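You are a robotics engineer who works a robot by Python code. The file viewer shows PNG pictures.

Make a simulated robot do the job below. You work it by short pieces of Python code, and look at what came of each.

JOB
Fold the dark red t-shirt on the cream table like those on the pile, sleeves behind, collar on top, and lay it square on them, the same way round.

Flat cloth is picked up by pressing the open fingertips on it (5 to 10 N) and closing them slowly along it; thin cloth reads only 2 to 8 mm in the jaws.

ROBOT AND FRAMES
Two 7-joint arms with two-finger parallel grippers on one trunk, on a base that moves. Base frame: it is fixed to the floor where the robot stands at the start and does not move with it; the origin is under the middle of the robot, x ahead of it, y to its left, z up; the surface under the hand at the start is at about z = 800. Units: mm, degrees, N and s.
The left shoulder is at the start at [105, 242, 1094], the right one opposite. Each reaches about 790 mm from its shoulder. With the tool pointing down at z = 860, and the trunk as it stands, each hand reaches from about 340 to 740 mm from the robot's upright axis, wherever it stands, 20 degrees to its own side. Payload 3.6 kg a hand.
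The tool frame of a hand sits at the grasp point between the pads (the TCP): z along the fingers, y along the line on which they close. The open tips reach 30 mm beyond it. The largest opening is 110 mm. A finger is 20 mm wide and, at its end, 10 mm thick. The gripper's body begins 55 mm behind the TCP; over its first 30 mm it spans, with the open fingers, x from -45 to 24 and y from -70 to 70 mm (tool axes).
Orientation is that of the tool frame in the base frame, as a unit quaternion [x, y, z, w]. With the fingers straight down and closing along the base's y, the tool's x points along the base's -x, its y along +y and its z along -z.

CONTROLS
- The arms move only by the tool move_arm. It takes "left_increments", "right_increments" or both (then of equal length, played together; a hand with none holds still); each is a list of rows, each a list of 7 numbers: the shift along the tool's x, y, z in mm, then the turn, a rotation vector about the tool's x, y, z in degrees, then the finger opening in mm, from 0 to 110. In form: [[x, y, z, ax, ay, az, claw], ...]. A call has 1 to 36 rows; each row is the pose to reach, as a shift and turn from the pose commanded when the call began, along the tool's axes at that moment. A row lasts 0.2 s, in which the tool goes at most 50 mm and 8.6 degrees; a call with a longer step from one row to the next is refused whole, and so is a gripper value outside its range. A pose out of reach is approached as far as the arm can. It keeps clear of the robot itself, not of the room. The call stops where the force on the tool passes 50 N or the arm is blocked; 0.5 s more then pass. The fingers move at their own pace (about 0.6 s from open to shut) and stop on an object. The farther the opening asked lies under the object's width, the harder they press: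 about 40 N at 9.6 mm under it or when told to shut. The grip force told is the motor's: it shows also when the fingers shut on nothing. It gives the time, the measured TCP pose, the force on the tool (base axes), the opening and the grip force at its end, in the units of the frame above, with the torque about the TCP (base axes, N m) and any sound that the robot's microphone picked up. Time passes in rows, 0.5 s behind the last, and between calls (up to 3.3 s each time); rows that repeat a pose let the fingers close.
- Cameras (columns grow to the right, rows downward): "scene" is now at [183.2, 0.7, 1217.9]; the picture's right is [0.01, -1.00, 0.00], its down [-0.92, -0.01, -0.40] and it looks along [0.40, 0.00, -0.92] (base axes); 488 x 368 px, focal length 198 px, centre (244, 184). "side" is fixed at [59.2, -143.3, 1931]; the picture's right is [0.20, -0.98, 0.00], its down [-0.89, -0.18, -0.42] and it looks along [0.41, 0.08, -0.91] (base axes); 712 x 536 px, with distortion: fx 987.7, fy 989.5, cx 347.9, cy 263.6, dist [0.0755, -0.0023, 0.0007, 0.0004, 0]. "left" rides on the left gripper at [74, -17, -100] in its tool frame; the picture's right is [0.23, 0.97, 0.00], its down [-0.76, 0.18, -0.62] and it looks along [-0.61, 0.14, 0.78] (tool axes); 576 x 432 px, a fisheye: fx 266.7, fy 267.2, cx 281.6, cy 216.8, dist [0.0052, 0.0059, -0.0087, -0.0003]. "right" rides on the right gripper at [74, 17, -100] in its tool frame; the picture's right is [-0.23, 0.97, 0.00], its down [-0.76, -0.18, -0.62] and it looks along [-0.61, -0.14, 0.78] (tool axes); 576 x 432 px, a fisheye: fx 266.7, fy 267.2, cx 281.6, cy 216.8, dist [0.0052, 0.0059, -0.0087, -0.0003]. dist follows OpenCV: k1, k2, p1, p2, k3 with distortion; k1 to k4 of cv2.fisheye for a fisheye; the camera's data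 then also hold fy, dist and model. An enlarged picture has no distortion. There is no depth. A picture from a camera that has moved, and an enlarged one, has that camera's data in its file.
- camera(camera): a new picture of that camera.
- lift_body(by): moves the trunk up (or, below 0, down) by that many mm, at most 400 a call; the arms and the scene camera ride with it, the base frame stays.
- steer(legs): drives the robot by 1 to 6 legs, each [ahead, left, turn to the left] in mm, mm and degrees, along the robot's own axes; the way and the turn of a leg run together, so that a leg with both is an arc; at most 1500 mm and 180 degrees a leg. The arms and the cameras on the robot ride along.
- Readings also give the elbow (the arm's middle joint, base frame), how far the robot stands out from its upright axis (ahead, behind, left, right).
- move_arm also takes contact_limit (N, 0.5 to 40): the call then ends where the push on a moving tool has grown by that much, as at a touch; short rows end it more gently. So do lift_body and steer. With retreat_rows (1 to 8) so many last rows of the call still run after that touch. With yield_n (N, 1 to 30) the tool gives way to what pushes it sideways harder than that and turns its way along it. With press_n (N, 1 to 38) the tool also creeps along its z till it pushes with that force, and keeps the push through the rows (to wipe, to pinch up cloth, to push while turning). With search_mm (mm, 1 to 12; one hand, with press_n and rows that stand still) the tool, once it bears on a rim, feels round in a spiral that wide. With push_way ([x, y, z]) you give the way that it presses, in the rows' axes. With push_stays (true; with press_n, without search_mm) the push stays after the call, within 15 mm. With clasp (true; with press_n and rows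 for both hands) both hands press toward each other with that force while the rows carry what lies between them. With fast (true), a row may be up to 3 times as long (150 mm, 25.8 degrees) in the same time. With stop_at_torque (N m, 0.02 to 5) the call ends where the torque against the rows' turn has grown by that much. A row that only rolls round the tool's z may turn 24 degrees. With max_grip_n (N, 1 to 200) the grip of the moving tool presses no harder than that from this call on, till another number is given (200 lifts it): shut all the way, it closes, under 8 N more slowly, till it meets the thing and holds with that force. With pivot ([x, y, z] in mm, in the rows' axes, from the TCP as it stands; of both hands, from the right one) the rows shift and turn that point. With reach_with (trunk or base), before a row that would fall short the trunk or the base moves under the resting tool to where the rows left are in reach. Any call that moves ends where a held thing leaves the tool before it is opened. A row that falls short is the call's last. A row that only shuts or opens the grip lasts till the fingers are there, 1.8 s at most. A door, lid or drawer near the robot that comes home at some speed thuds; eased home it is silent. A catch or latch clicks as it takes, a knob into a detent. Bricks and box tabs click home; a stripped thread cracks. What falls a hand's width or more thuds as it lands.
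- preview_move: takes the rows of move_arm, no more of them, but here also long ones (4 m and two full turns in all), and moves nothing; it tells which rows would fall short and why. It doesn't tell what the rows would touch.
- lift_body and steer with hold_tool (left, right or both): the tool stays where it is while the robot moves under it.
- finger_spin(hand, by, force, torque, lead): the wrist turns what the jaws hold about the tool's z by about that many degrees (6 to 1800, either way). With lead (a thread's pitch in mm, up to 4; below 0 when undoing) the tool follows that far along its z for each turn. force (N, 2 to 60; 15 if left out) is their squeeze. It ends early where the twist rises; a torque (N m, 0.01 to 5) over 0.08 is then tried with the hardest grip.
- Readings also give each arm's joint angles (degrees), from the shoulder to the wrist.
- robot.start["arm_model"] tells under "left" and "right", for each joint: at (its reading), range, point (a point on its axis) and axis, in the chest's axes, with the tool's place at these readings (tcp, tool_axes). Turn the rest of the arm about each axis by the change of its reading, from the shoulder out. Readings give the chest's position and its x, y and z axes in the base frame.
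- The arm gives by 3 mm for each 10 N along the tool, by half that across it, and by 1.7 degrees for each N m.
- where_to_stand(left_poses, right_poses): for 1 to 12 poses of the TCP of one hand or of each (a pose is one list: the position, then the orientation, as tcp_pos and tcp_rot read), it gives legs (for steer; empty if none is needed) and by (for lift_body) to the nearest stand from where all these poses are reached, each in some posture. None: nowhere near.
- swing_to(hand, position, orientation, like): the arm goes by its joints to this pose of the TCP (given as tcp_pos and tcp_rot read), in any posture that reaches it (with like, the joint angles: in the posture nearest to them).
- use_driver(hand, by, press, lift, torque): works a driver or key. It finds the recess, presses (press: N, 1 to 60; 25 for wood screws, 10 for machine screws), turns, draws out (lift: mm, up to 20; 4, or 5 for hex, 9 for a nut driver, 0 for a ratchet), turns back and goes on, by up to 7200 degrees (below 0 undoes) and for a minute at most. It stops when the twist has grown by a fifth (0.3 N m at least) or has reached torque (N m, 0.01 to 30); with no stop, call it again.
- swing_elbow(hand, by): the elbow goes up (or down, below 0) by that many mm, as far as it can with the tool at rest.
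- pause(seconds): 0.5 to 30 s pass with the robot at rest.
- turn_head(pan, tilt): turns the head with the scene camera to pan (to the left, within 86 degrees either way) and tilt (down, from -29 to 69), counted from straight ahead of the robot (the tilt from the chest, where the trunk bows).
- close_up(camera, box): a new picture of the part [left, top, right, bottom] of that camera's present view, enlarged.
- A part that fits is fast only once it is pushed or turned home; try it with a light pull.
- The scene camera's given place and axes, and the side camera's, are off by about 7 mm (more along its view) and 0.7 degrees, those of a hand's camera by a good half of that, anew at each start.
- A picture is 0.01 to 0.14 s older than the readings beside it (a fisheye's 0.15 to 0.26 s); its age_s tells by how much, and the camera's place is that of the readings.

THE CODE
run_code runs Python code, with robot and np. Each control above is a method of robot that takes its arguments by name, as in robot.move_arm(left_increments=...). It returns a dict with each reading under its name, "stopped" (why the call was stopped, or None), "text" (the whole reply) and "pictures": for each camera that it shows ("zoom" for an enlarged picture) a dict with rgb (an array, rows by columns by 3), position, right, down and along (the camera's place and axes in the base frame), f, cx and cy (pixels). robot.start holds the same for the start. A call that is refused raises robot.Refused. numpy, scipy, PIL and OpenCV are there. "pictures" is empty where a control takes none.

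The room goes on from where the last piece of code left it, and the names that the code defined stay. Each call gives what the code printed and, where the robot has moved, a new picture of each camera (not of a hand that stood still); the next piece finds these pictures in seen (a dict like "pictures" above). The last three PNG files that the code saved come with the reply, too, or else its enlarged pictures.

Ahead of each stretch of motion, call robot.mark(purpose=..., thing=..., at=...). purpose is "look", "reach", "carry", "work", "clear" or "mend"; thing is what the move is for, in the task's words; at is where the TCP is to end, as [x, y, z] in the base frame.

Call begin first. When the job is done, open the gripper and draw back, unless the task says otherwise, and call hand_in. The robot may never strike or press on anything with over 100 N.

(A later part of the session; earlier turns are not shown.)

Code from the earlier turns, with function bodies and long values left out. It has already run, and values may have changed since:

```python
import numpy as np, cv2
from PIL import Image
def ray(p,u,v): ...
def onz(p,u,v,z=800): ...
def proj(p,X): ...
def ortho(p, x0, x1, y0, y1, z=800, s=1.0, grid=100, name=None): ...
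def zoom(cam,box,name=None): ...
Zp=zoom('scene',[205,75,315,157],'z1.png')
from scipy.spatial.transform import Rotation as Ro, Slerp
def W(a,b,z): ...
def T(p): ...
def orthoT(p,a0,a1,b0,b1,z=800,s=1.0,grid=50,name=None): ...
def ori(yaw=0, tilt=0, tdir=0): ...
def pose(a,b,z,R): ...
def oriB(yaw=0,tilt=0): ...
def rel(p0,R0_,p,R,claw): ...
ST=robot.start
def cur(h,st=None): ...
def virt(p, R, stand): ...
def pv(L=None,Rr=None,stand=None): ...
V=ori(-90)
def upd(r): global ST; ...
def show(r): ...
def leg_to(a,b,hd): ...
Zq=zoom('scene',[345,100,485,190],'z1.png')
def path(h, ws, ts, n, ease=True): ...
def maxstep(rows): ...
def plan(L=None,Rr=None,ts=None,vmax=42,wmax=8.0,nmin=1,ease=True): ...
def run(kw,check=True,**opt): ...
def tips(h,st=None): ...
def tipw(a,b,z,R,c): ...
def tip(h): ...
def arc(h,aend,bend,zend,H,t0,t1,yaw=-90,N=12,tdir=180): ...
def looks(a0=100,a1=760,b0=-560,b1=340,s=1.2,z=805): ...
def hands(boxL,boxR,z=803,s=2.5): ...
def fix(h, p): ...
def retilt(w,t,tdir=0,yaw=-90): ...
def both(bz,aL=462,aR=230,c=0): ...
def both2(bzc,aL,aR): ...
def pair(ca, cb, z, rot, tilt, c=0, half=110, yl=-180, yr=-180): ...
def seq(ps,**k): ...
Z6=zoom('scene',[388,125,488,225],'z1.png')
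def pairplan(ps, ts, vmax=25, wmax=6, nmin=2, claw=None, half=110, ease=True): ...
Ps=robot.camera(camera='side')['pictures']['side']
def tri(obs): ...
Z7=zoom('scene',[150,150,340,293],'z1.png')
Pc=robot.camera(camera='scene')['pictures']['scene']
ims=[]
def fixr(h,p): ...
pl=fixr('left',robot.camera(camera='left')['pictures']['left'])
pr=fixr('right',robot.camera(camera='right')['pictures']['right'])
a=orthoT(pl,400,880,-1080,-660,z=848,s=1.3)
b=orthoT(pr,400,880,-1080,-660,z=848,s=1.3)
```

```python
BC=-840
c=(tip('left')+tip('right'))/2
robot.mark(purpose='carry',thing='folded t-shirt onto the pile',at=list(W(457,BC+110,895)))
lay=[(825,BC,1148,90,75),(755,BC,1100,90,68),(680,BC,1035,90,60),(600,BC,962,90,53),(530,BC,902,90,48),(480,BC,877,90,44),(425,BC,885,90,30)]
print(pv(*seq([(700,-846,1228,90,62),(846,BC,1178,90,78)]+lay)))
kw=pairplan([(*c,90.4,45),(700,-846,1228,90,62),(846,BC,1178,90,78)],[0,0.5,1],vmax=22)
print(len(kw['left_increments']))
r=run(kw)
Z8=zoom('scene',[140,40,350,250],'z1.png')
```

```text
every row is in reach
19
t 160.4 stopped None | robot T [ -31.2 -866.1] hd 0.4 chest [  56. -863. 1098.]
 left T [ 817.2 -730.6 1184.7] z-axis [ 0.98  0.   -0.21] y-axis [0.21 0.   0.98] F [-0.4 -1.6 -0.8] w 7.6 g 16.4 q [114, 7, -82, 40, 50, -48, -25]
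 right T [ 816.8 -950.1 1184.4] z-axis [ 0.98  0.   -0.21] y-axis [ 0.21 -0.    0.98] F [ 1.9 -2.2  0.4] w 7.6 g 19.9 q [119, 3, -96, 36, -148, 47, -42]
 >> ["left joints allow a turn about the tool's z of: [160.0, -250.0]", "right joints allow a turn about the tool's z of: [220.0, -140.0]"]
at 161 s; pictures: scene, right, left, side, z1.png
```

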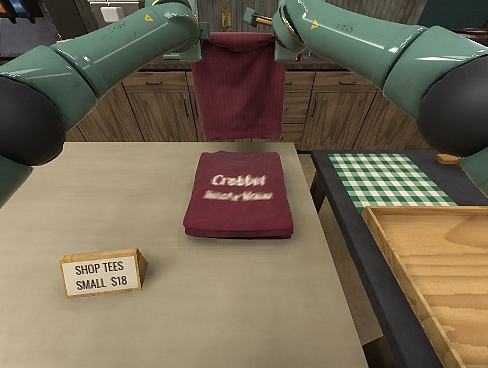

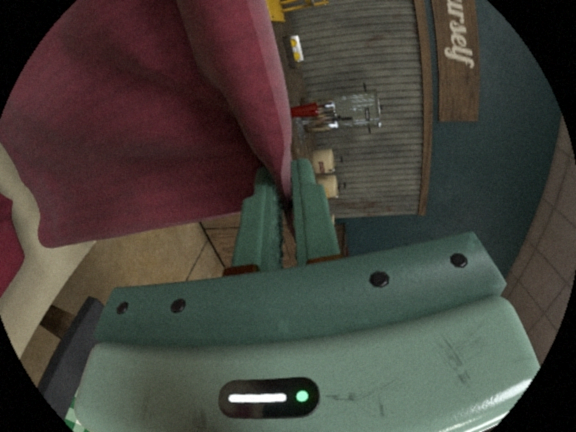

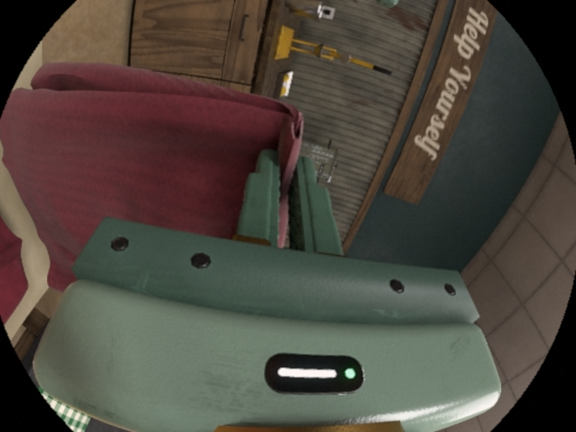

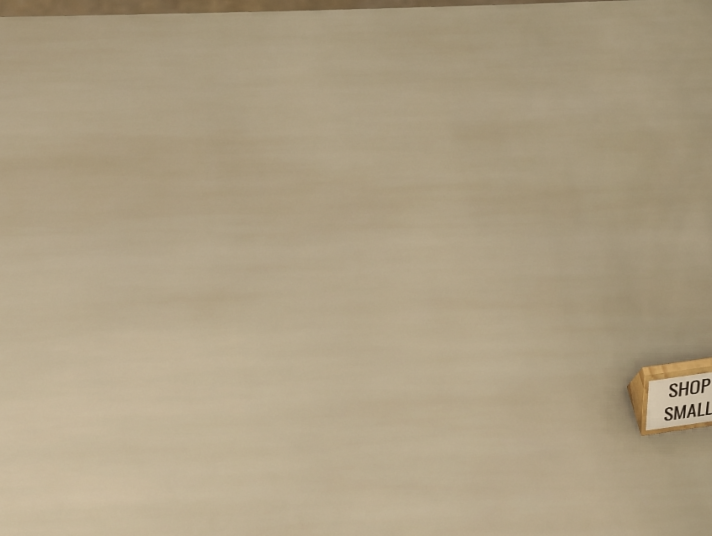

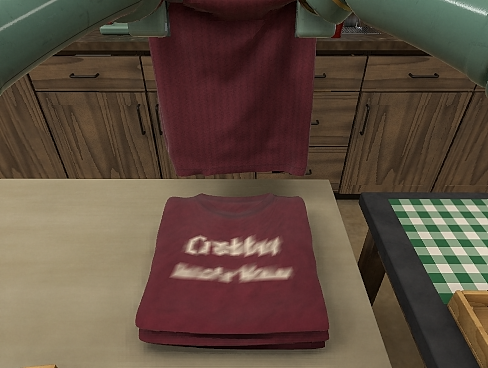

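```python
PILE=Z8
orthoT(Z8,400,880,-1080,-620,z=856,s=1.6,name='o1.png')
for uv in ((175,176),(306,175)):
    d=T(ray(Z8,*uv));o=T(Z8['position']);print((o+d*(838-o[0])/d[0]).round())
c=(tip('left')+tip('right'))/2
kw=pairplan([(*c,90,78),(826,-834,1146,90,75),(757,-834,1098,90,68),(680,-836,1033,90,60)],[0,0.22,0.6,1],vmax=18)
print(len(kw['left_increments']))
r=run(kw)
Z9=zoom('scene',[140,60,350,250],'z1.png')
```

```text
[ 838. -711.  876.]
[ 838. -990.  881.]
17
t 165.4 stopped None | robot T [ -31.2 -866.1] hd 0.4 chest [  56. -863. 1098.]
 left T [ 653.  -724.9 1048.6] z-axis [ 0.87 -0.   -0.5 ] y-axis [ 0.5  -0.    0.87] F [-0.4 -1.1 -0.8] w 7.6 g 16.0 q [107, 33, -85, 100, 63, -87, 8]
 right T [ 653.6 -946.2 1047.8] z-axis [ 0.87  0.   -0.49] y-axis [ 0.49 -0.    0.87] F [ 1.8 -1.6  0.5] w 7.6 g 19.2 q [125, 24, -109, 97, -156, 77, -21]
 >> ["left joints allow a turn about the tool's z of: [200.0, -230.0]", "right joints allow a turn about the tool's z of: [200.0, -180.0]"]
at 166 s; pictures: scene, right, left, side, o1.png, z1.png
```

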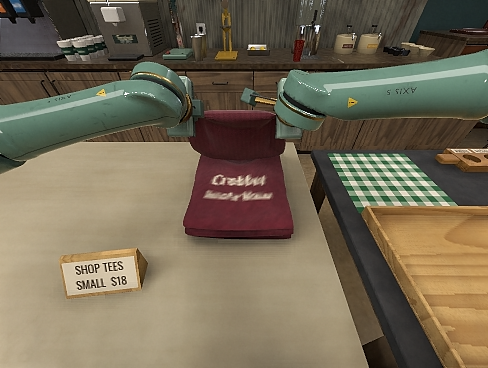

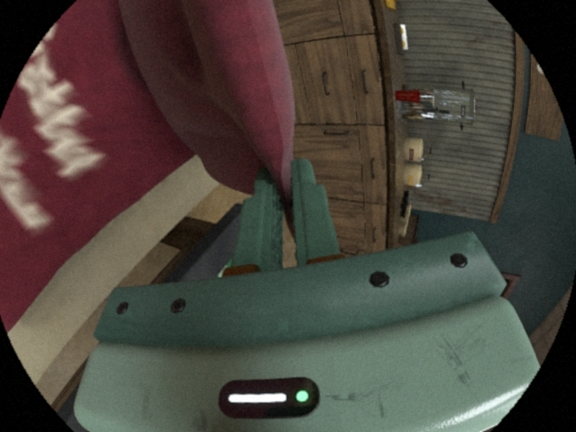

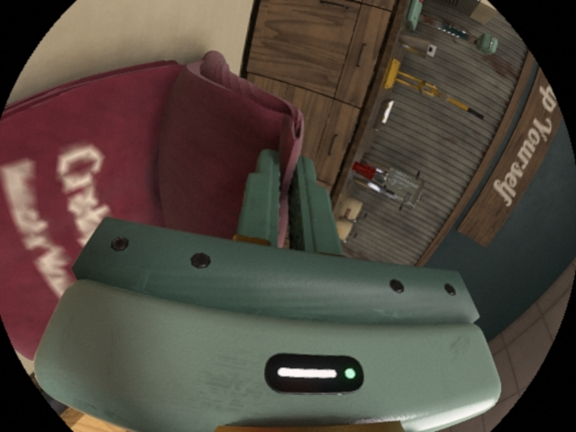

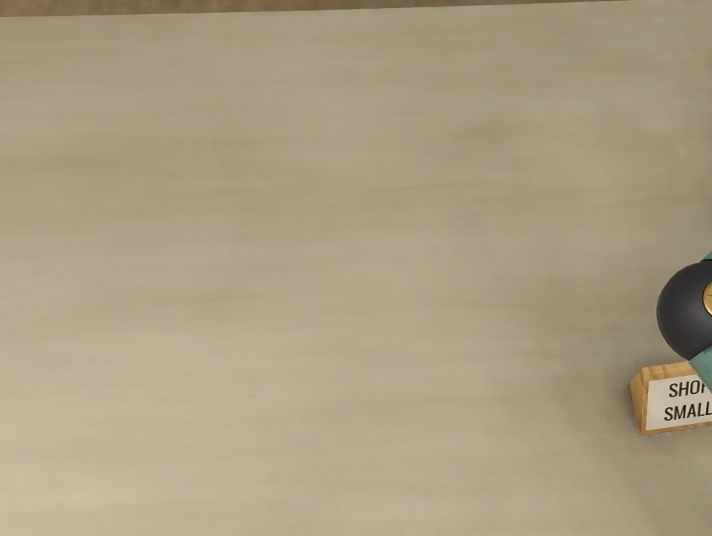

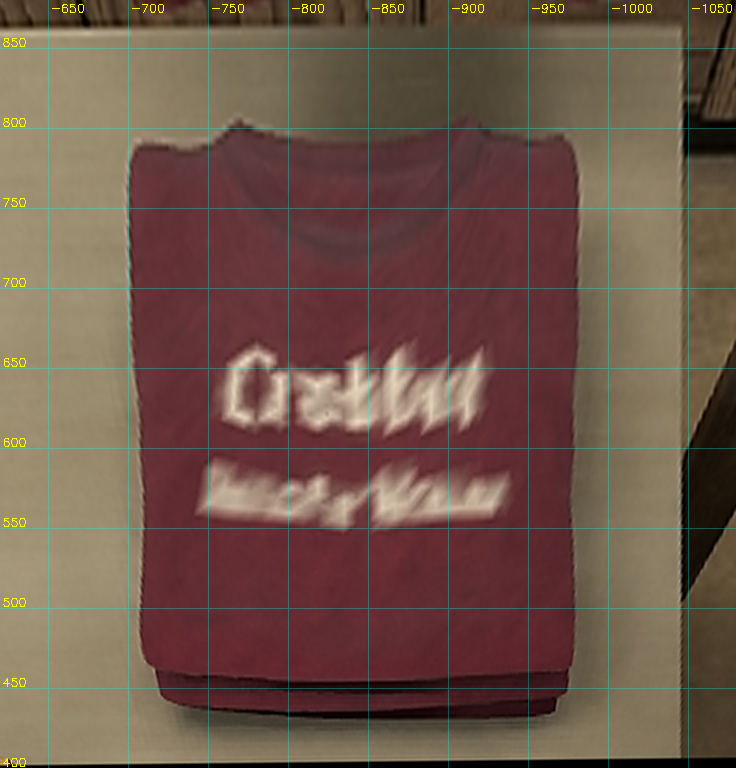

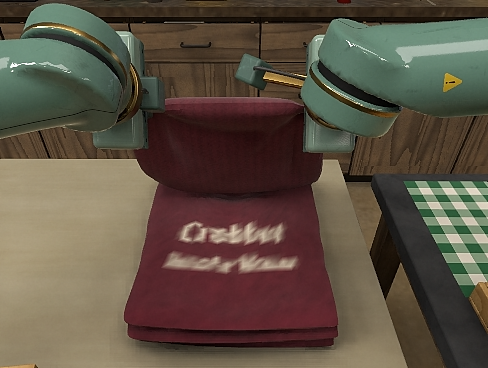

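```python
c=(tip('left')+tip('right'))/2
kw=pairplan([(*c,90,60),(602,-838,962,90,53),(535,-839,905,90,47),(488,-839,880,90,43)],[0,0.4,0.75,1],vmax=18)
print(len(kw['left_increments']))
r=run(kw)
Z9=zoom('scene',[140,110,350,268],'z1.png')
orthoT(Z9,400,880,-1080,-620,z=874,s=1.6,name='o1.png')
pl=fixr('left',robot.camera(camera='left')['pictures']['left']);pr=fixr('right',robot.camera(camera='right')['pictures']['right'])
```

```text
18
t 170.4 stopped None | robot T [ -31.2 -866.1] hd 0.4 chest [  56. -863. 1097.]
 left T [ 467.2 -729.8  902.1] z-axis [ 0.68 -0.   -0.73] y-axis [ 0.73 -0.    0.68] F [ 0.5 -0.2 -0.3] w 7.6 g 16.1 q [99, 40, -96, 134, 73, -109, 40]
 right T [ 467.1 -949.   903.4] z-axis [ 0.68 -0.   -0.74] y-axis [0.74 0.   0.68] F [ 1.7 -1.3  0.3] w 7.6 g 20.0 q [121, 25, -117, 130, -161, 95, -3]
 >> ["left joints allow a turn about the tool's z of: [230.0, -140.0]", "right joints allow a turn about the tool's z of: [180.0, -210.0]"]
at 173 s; pictures: scene, right, left, side, z1.png, o1.png
```

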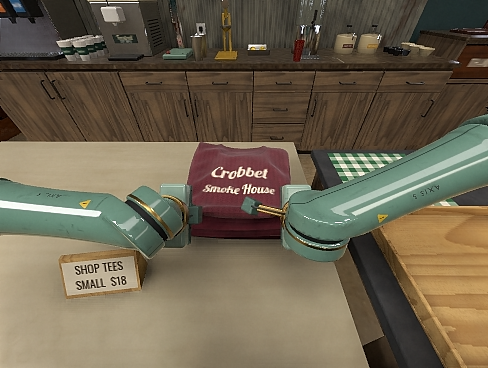

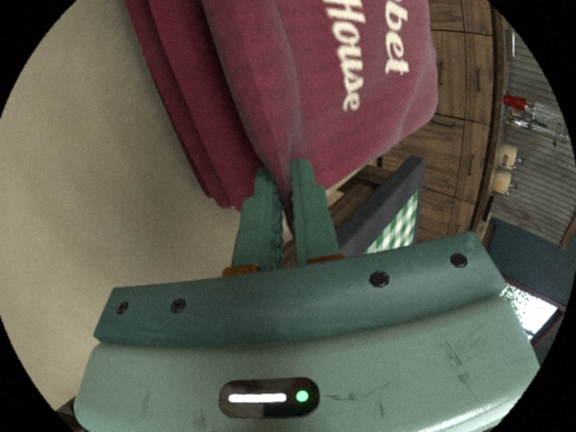

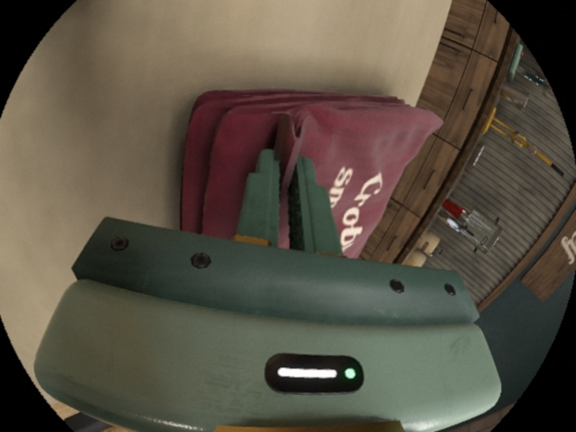

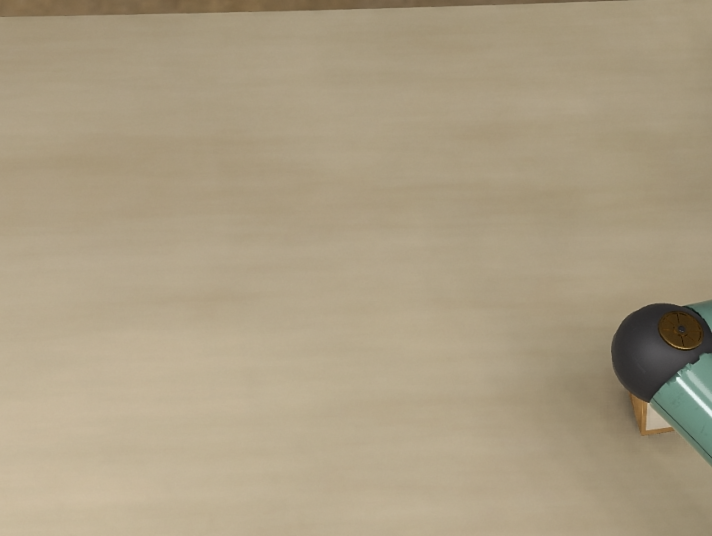

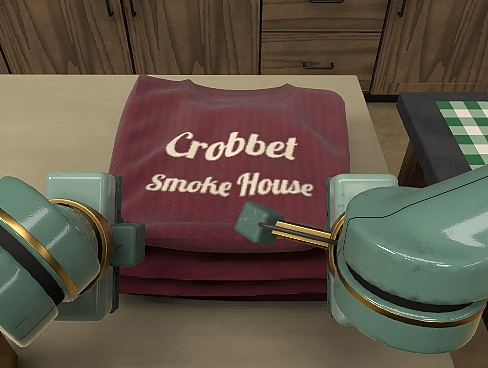

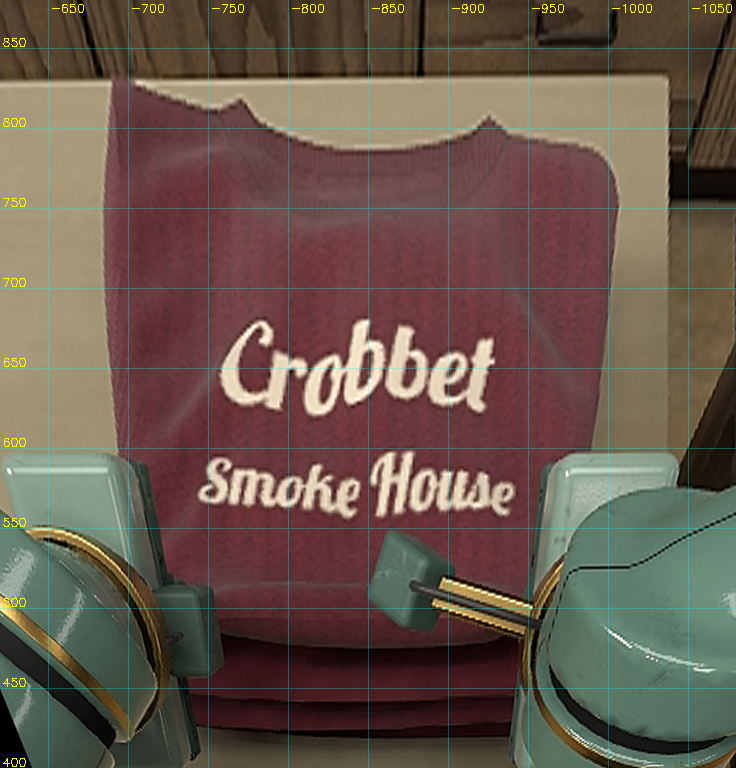

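```python
ZL=zoom('left',[290,60,460,190],'z1.png');ZS=zoom('scene',[180,125,300,200],'z2.png');ZR=zoom('right',[290,0,460,200],'z3.png')
Pc=robot.camera(camera='scene')['pictures']['scene']
print('far left corner',tri([(Pc,(200.3,142.5)),(pl,(443,122))]))
print('far right corner',tri([(Pc,(287,150)),(pr,(436,110))]))
```

```text
far left corner (array([ 791.7, -704.8,  889.7]), [4.8, 4.8])
far right corner (array([  822.3, -1017.6,   845.5]), [0.5, 0.5])
at 179 s; pictures: z1.png, z2.png, z3.png
```

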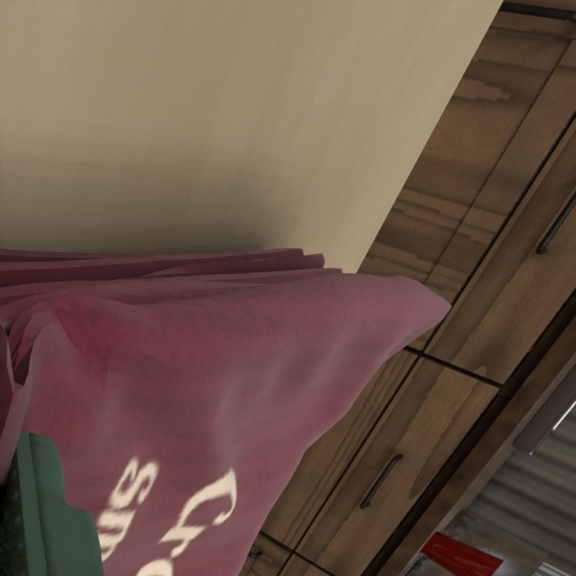

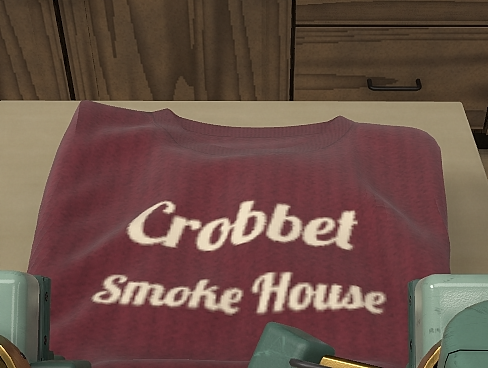

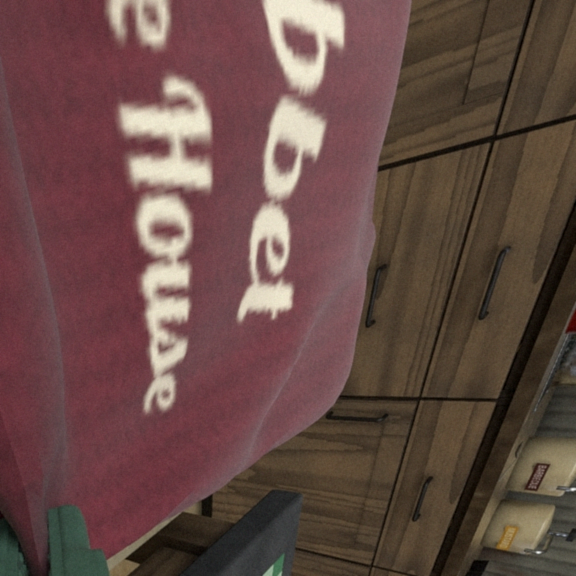

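```python
c=(tip('left')+tip('right'))/2
kw=pairplan([(*c,90,43),(474,-837,877,90,41)],[0,1],vmax=4,nmin=4)
r=run(kw)
robot.mark(purpose='clear',thing='folded t-shirt on the pile',at=list(W(385,-727,960)))
c=(tip('left')+tip('right'))/2
kw=pairplan([(*c,90,41,8),(c[0]-2,c[1],c[2]+1,90,40,30),(448,c[1],879,90,34,34),(418,c[1],886,90,26,36),(395,c[1],935,90,15,40)],[0,0.2,0.45,0.7,1],vmax=20,nmin=16,ease=False)
r=run(kw)
Z10=zoom('scene',[140,110,350,268],'z1.png')
orthoT(Z10,400,880,-1080,-620,z=878,s=1.6,name='o1.png');
```

```text
t 180.2 stopped None | robot T [ -31.2 -866.1] hd 0.4 chest [  56. -863. 1097.]
 left T [ 454.6 -726.5  899.8] z-axis [ 0.65  0.   -0.76] y-axis [ 0.76 -0.    0.65] F [ 0.8 -0.7  0.1] w 7.6 g 16.3 q [99, 40, -96, 135, 76, -110, 42]
 right T [ 454.5 -946.7  899. ] z-axis [ 0.66 -0.   -0.75] y-axis [0.75 0.   0.66] F [ 1.8 -1.   0.6] w 7.6 g 19.4 q [120, 24, -117, 131, -161, 97, -2]
 >> ["left joints allow a turn about the tool's z of: [230.0, -130.0]", "right joints allow a turn about the tool's z of: [180.0, -210.0]"]
t 184.9 stopped None | robot T [ -31.2 -866.1] hd 0.4 chest [  56. -863. 1097.]
 left T [ 386.6 -727.   963.7] z-axis [ 0.26  0.   -0.97] y-axis [ 0.97 -0.    0.26] F [ 0.3 -0.5 -0.2] w 40.0 g 0.0 q [116, 40, -90, 134, 122, -110, 38]
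 right T [ 387.3 -946.5  963.7] z-axis [ 0.26  0.   -0.97] y-axis [0.97 0.   0.26] F [ 0.5 -0.1 -0.4] w 41.0 g 0.0 q [125, 30, -99, 130, -120, 99, -21]
 >> ["left joints allow a turn about the tool's z of: [240.0, -170.0]", "right joints allow a turn about the tool's z of: [220.0, -160.0]"]
at 185 s; pictures: scene, right, left, side, z1.png, o1.png
```

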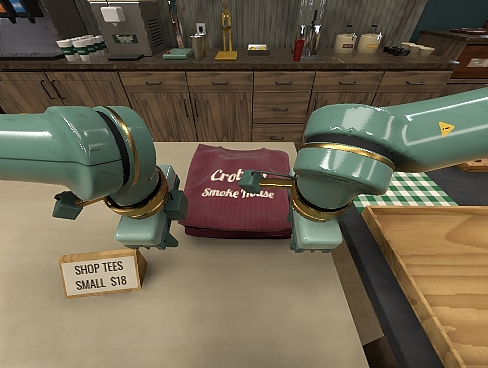

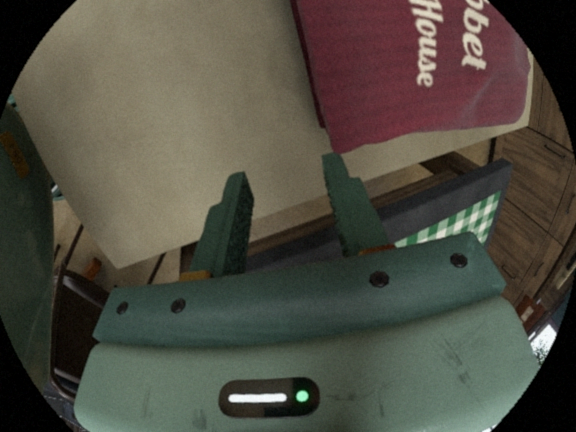

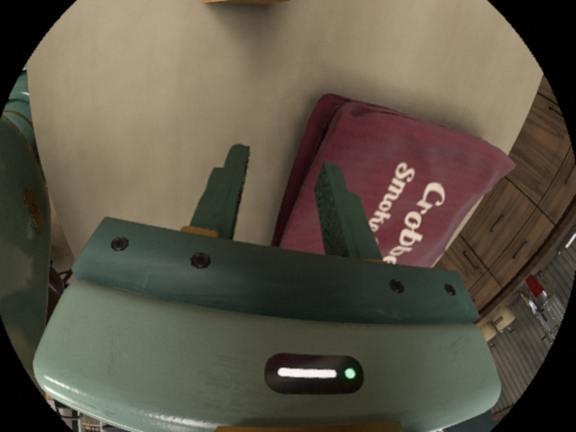

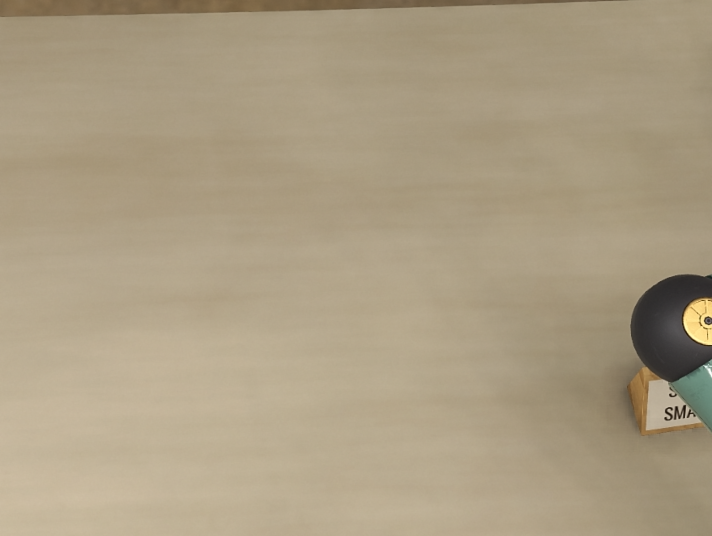

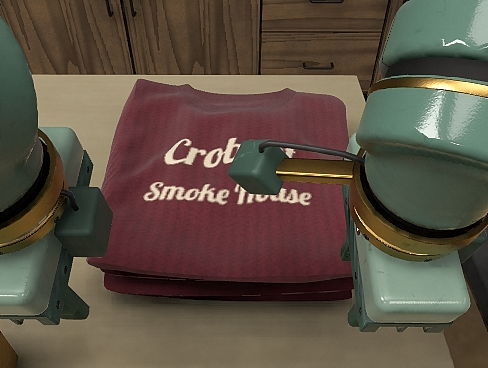

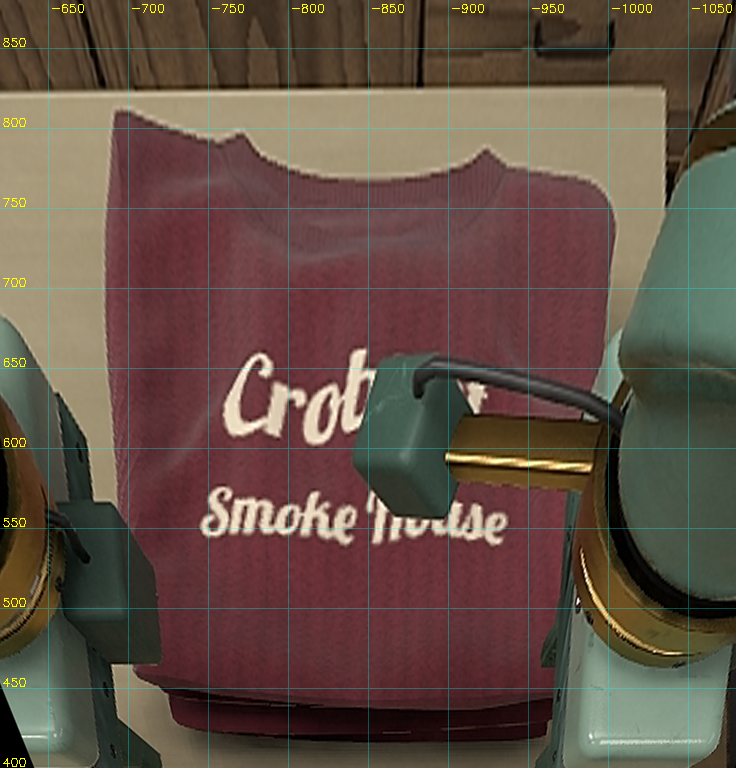

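```python
robot.mark(purpose='clear',thing='the pile of t-shirts',at=list(W(400,-620,1060)))
r=run(plan([(400,-620,1060,V,60)],[(400,-1110,1060,V,60)],vmax=30))
Z11=zoom('scene',[160,125,320,245],'z1.png')
pl=fixr('left',robot.camera(camera='left')['pictures']['left'])
a=orthoT(PILE,400,860,-1060,-640,z=856,s=1.4);b=orthoT(Z11,400,860,-1060,-640,z=880,s=1.4)
Image.fromarray(np.hstack([a,b])).save('o1.png')
uv=proj(pl,[W(a_,b_,z_) for a_ in (440,810) for b_ in (-690,-1000) for z_ in (800,890)]);print(uv.min(0),uv.max(0))
zoom('left',[int(max(0,uv[:,0].min()-15)),int(max(0,uv[:,1].min()-15)),int(min(576,uv[:,0].max()+15)),int(min(432,uv[:,1].max()+15))],'z2.png');
```

```text
t 187.5 stopped None | robot T [ -31.2 -866.1] hd 0.4 chest [  56. -863. 1097.]
 left T [ 400.  -619.9 1060.6] z-axis [ 0.  0. -1.] y-axis [1. 0. 0.] F [-0.1 -0.7 -0.1] w 59.8 g 0.1 q [130, 55, -90, 117, 158, -127, 19]
 right T [  400.3 -1110.   1060.5] z-axis [-0.01 -0.   -1.  ] y-axis [ 1.   -0.01 -0.01] F [ 0.1  0.2 -0.4] w 61.2 g 0.0 q [141, 56, -104, 118, -104, 119, -69]
 >> ["left joints allow a turn about the tool's z of: [200.0, -180.0]", "right joints allow a turn about the tool's z of: [260.0, -100.0]"]
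[260.81184693 135.54418229] [503.73745992 315.80876572]
at 188 s; pictures: scene, right, left, side, z1.png, o1.png, z2.png
```

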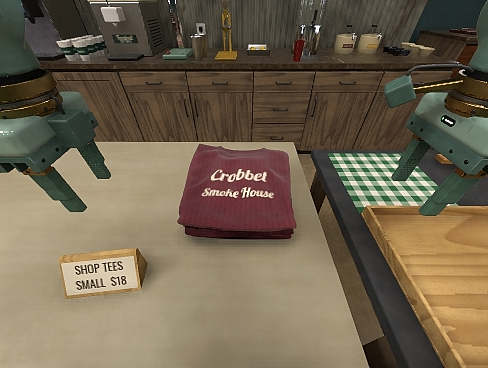

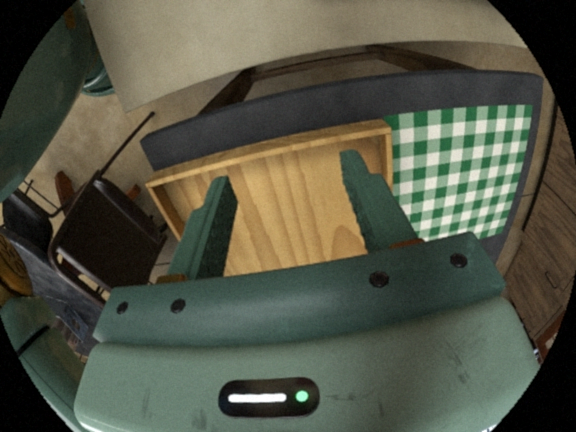

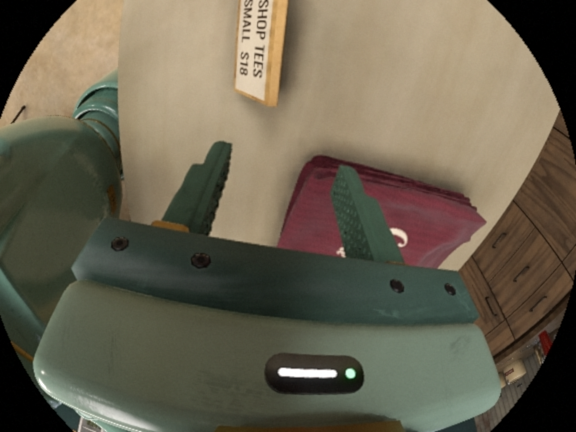

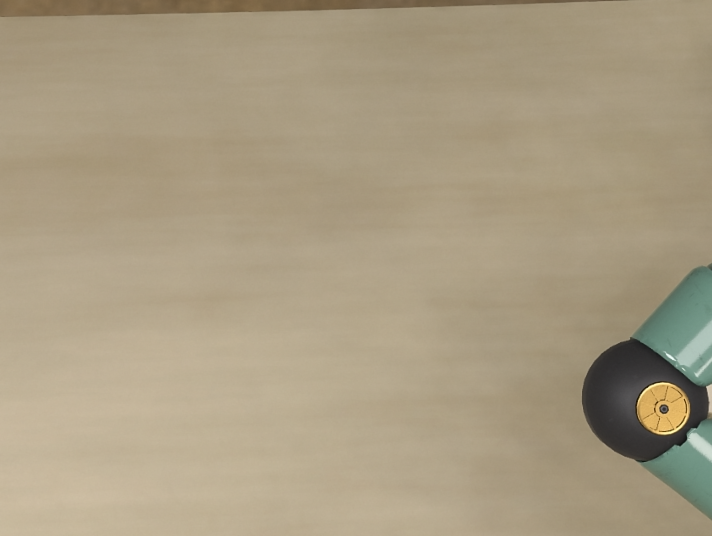

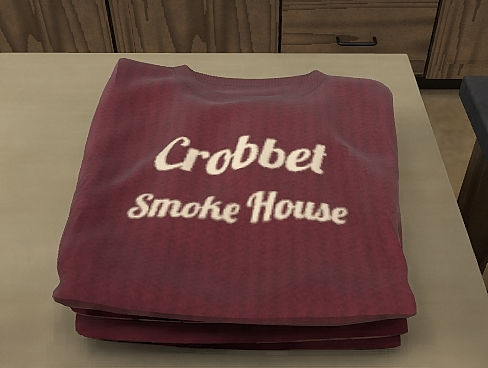

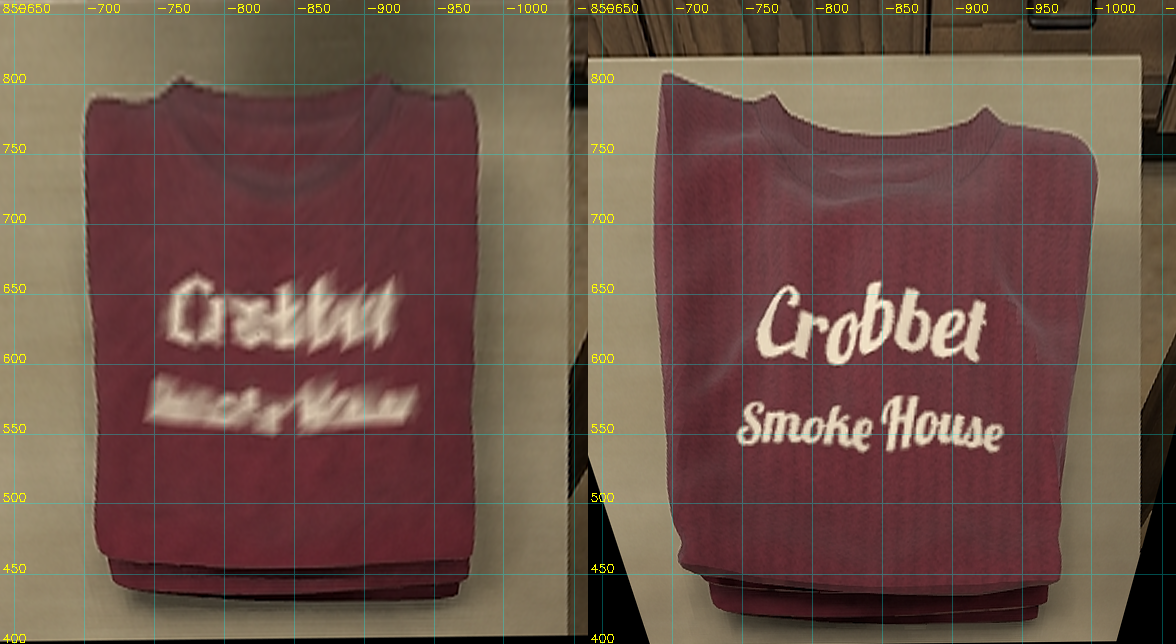

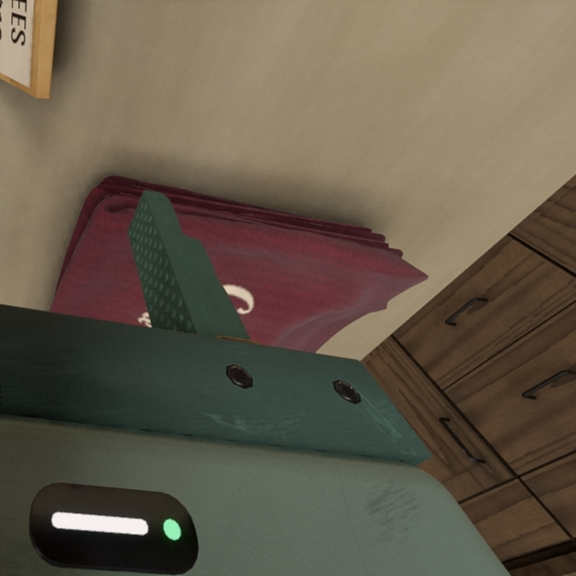

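```python
ZL=fixr('left',zoom('left',[420,170,510,260],'z1.png'))
k=576/90
def zl(u,v): return ((u-420)*k,(v-170)*k)
box=[245,120,518,330];s=273/576;
print(ZL['rgb'].shape)
ZB=fixr('left',zoom('left',[245,120,518,330]))
print('far left corner',tri([(Z11,(120,58)),(ZB,(428,277))]))
print('left neck tip',tri([(Z11,(185,65)),(ZB,(386,308))]))
print('near left corner',tri([(Z11,(54,295)),(ZB,(108,207))]))
print('C of print',tri([(Z11,(178,137)),(ZB,(251,295))]))
print('sign',T(onz(robot.camera(camera='scene')['pictures']['scene'],67,297,z=800)).round())
zoom('scene',[170,200,310,250],'z2.png');
```

```text
(576, 576, 3)
far left corner (array([ 766.3, -703.1,  898.1]), [5.0, 5.0])
left neck tip (array([ 803.1, -769.6,  867.4]), [4.9, 4.9])
near left corner (array([ 459.5, -705.7,  880.3]), [0.2, 0.2])
C of print (array([ 641.9, -778.2,  880.4]), [8.2, 8.2])
sign [ 325. -492.  800.]
at 188 s; pictures: z1.png, z2.png
```

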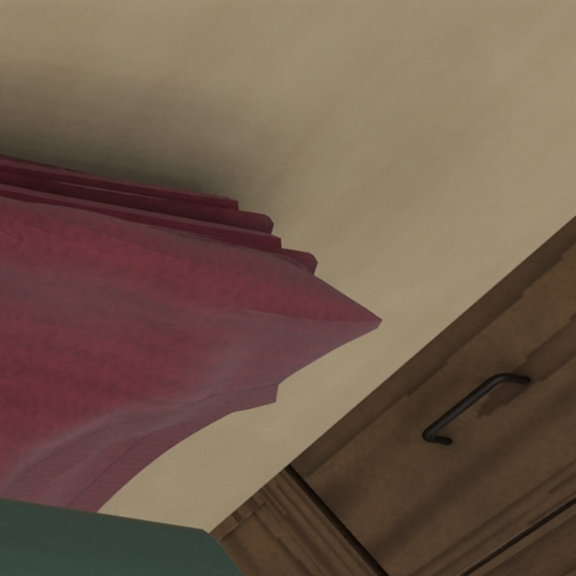

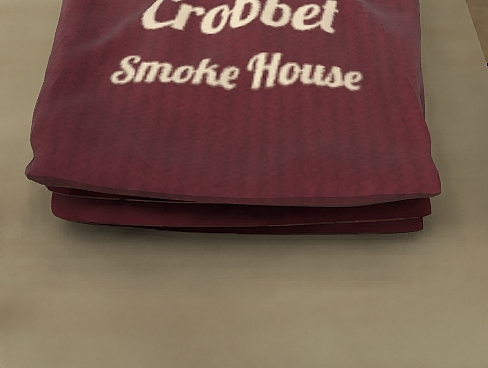

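Request:
hand_in()

```text
Handed in.
```

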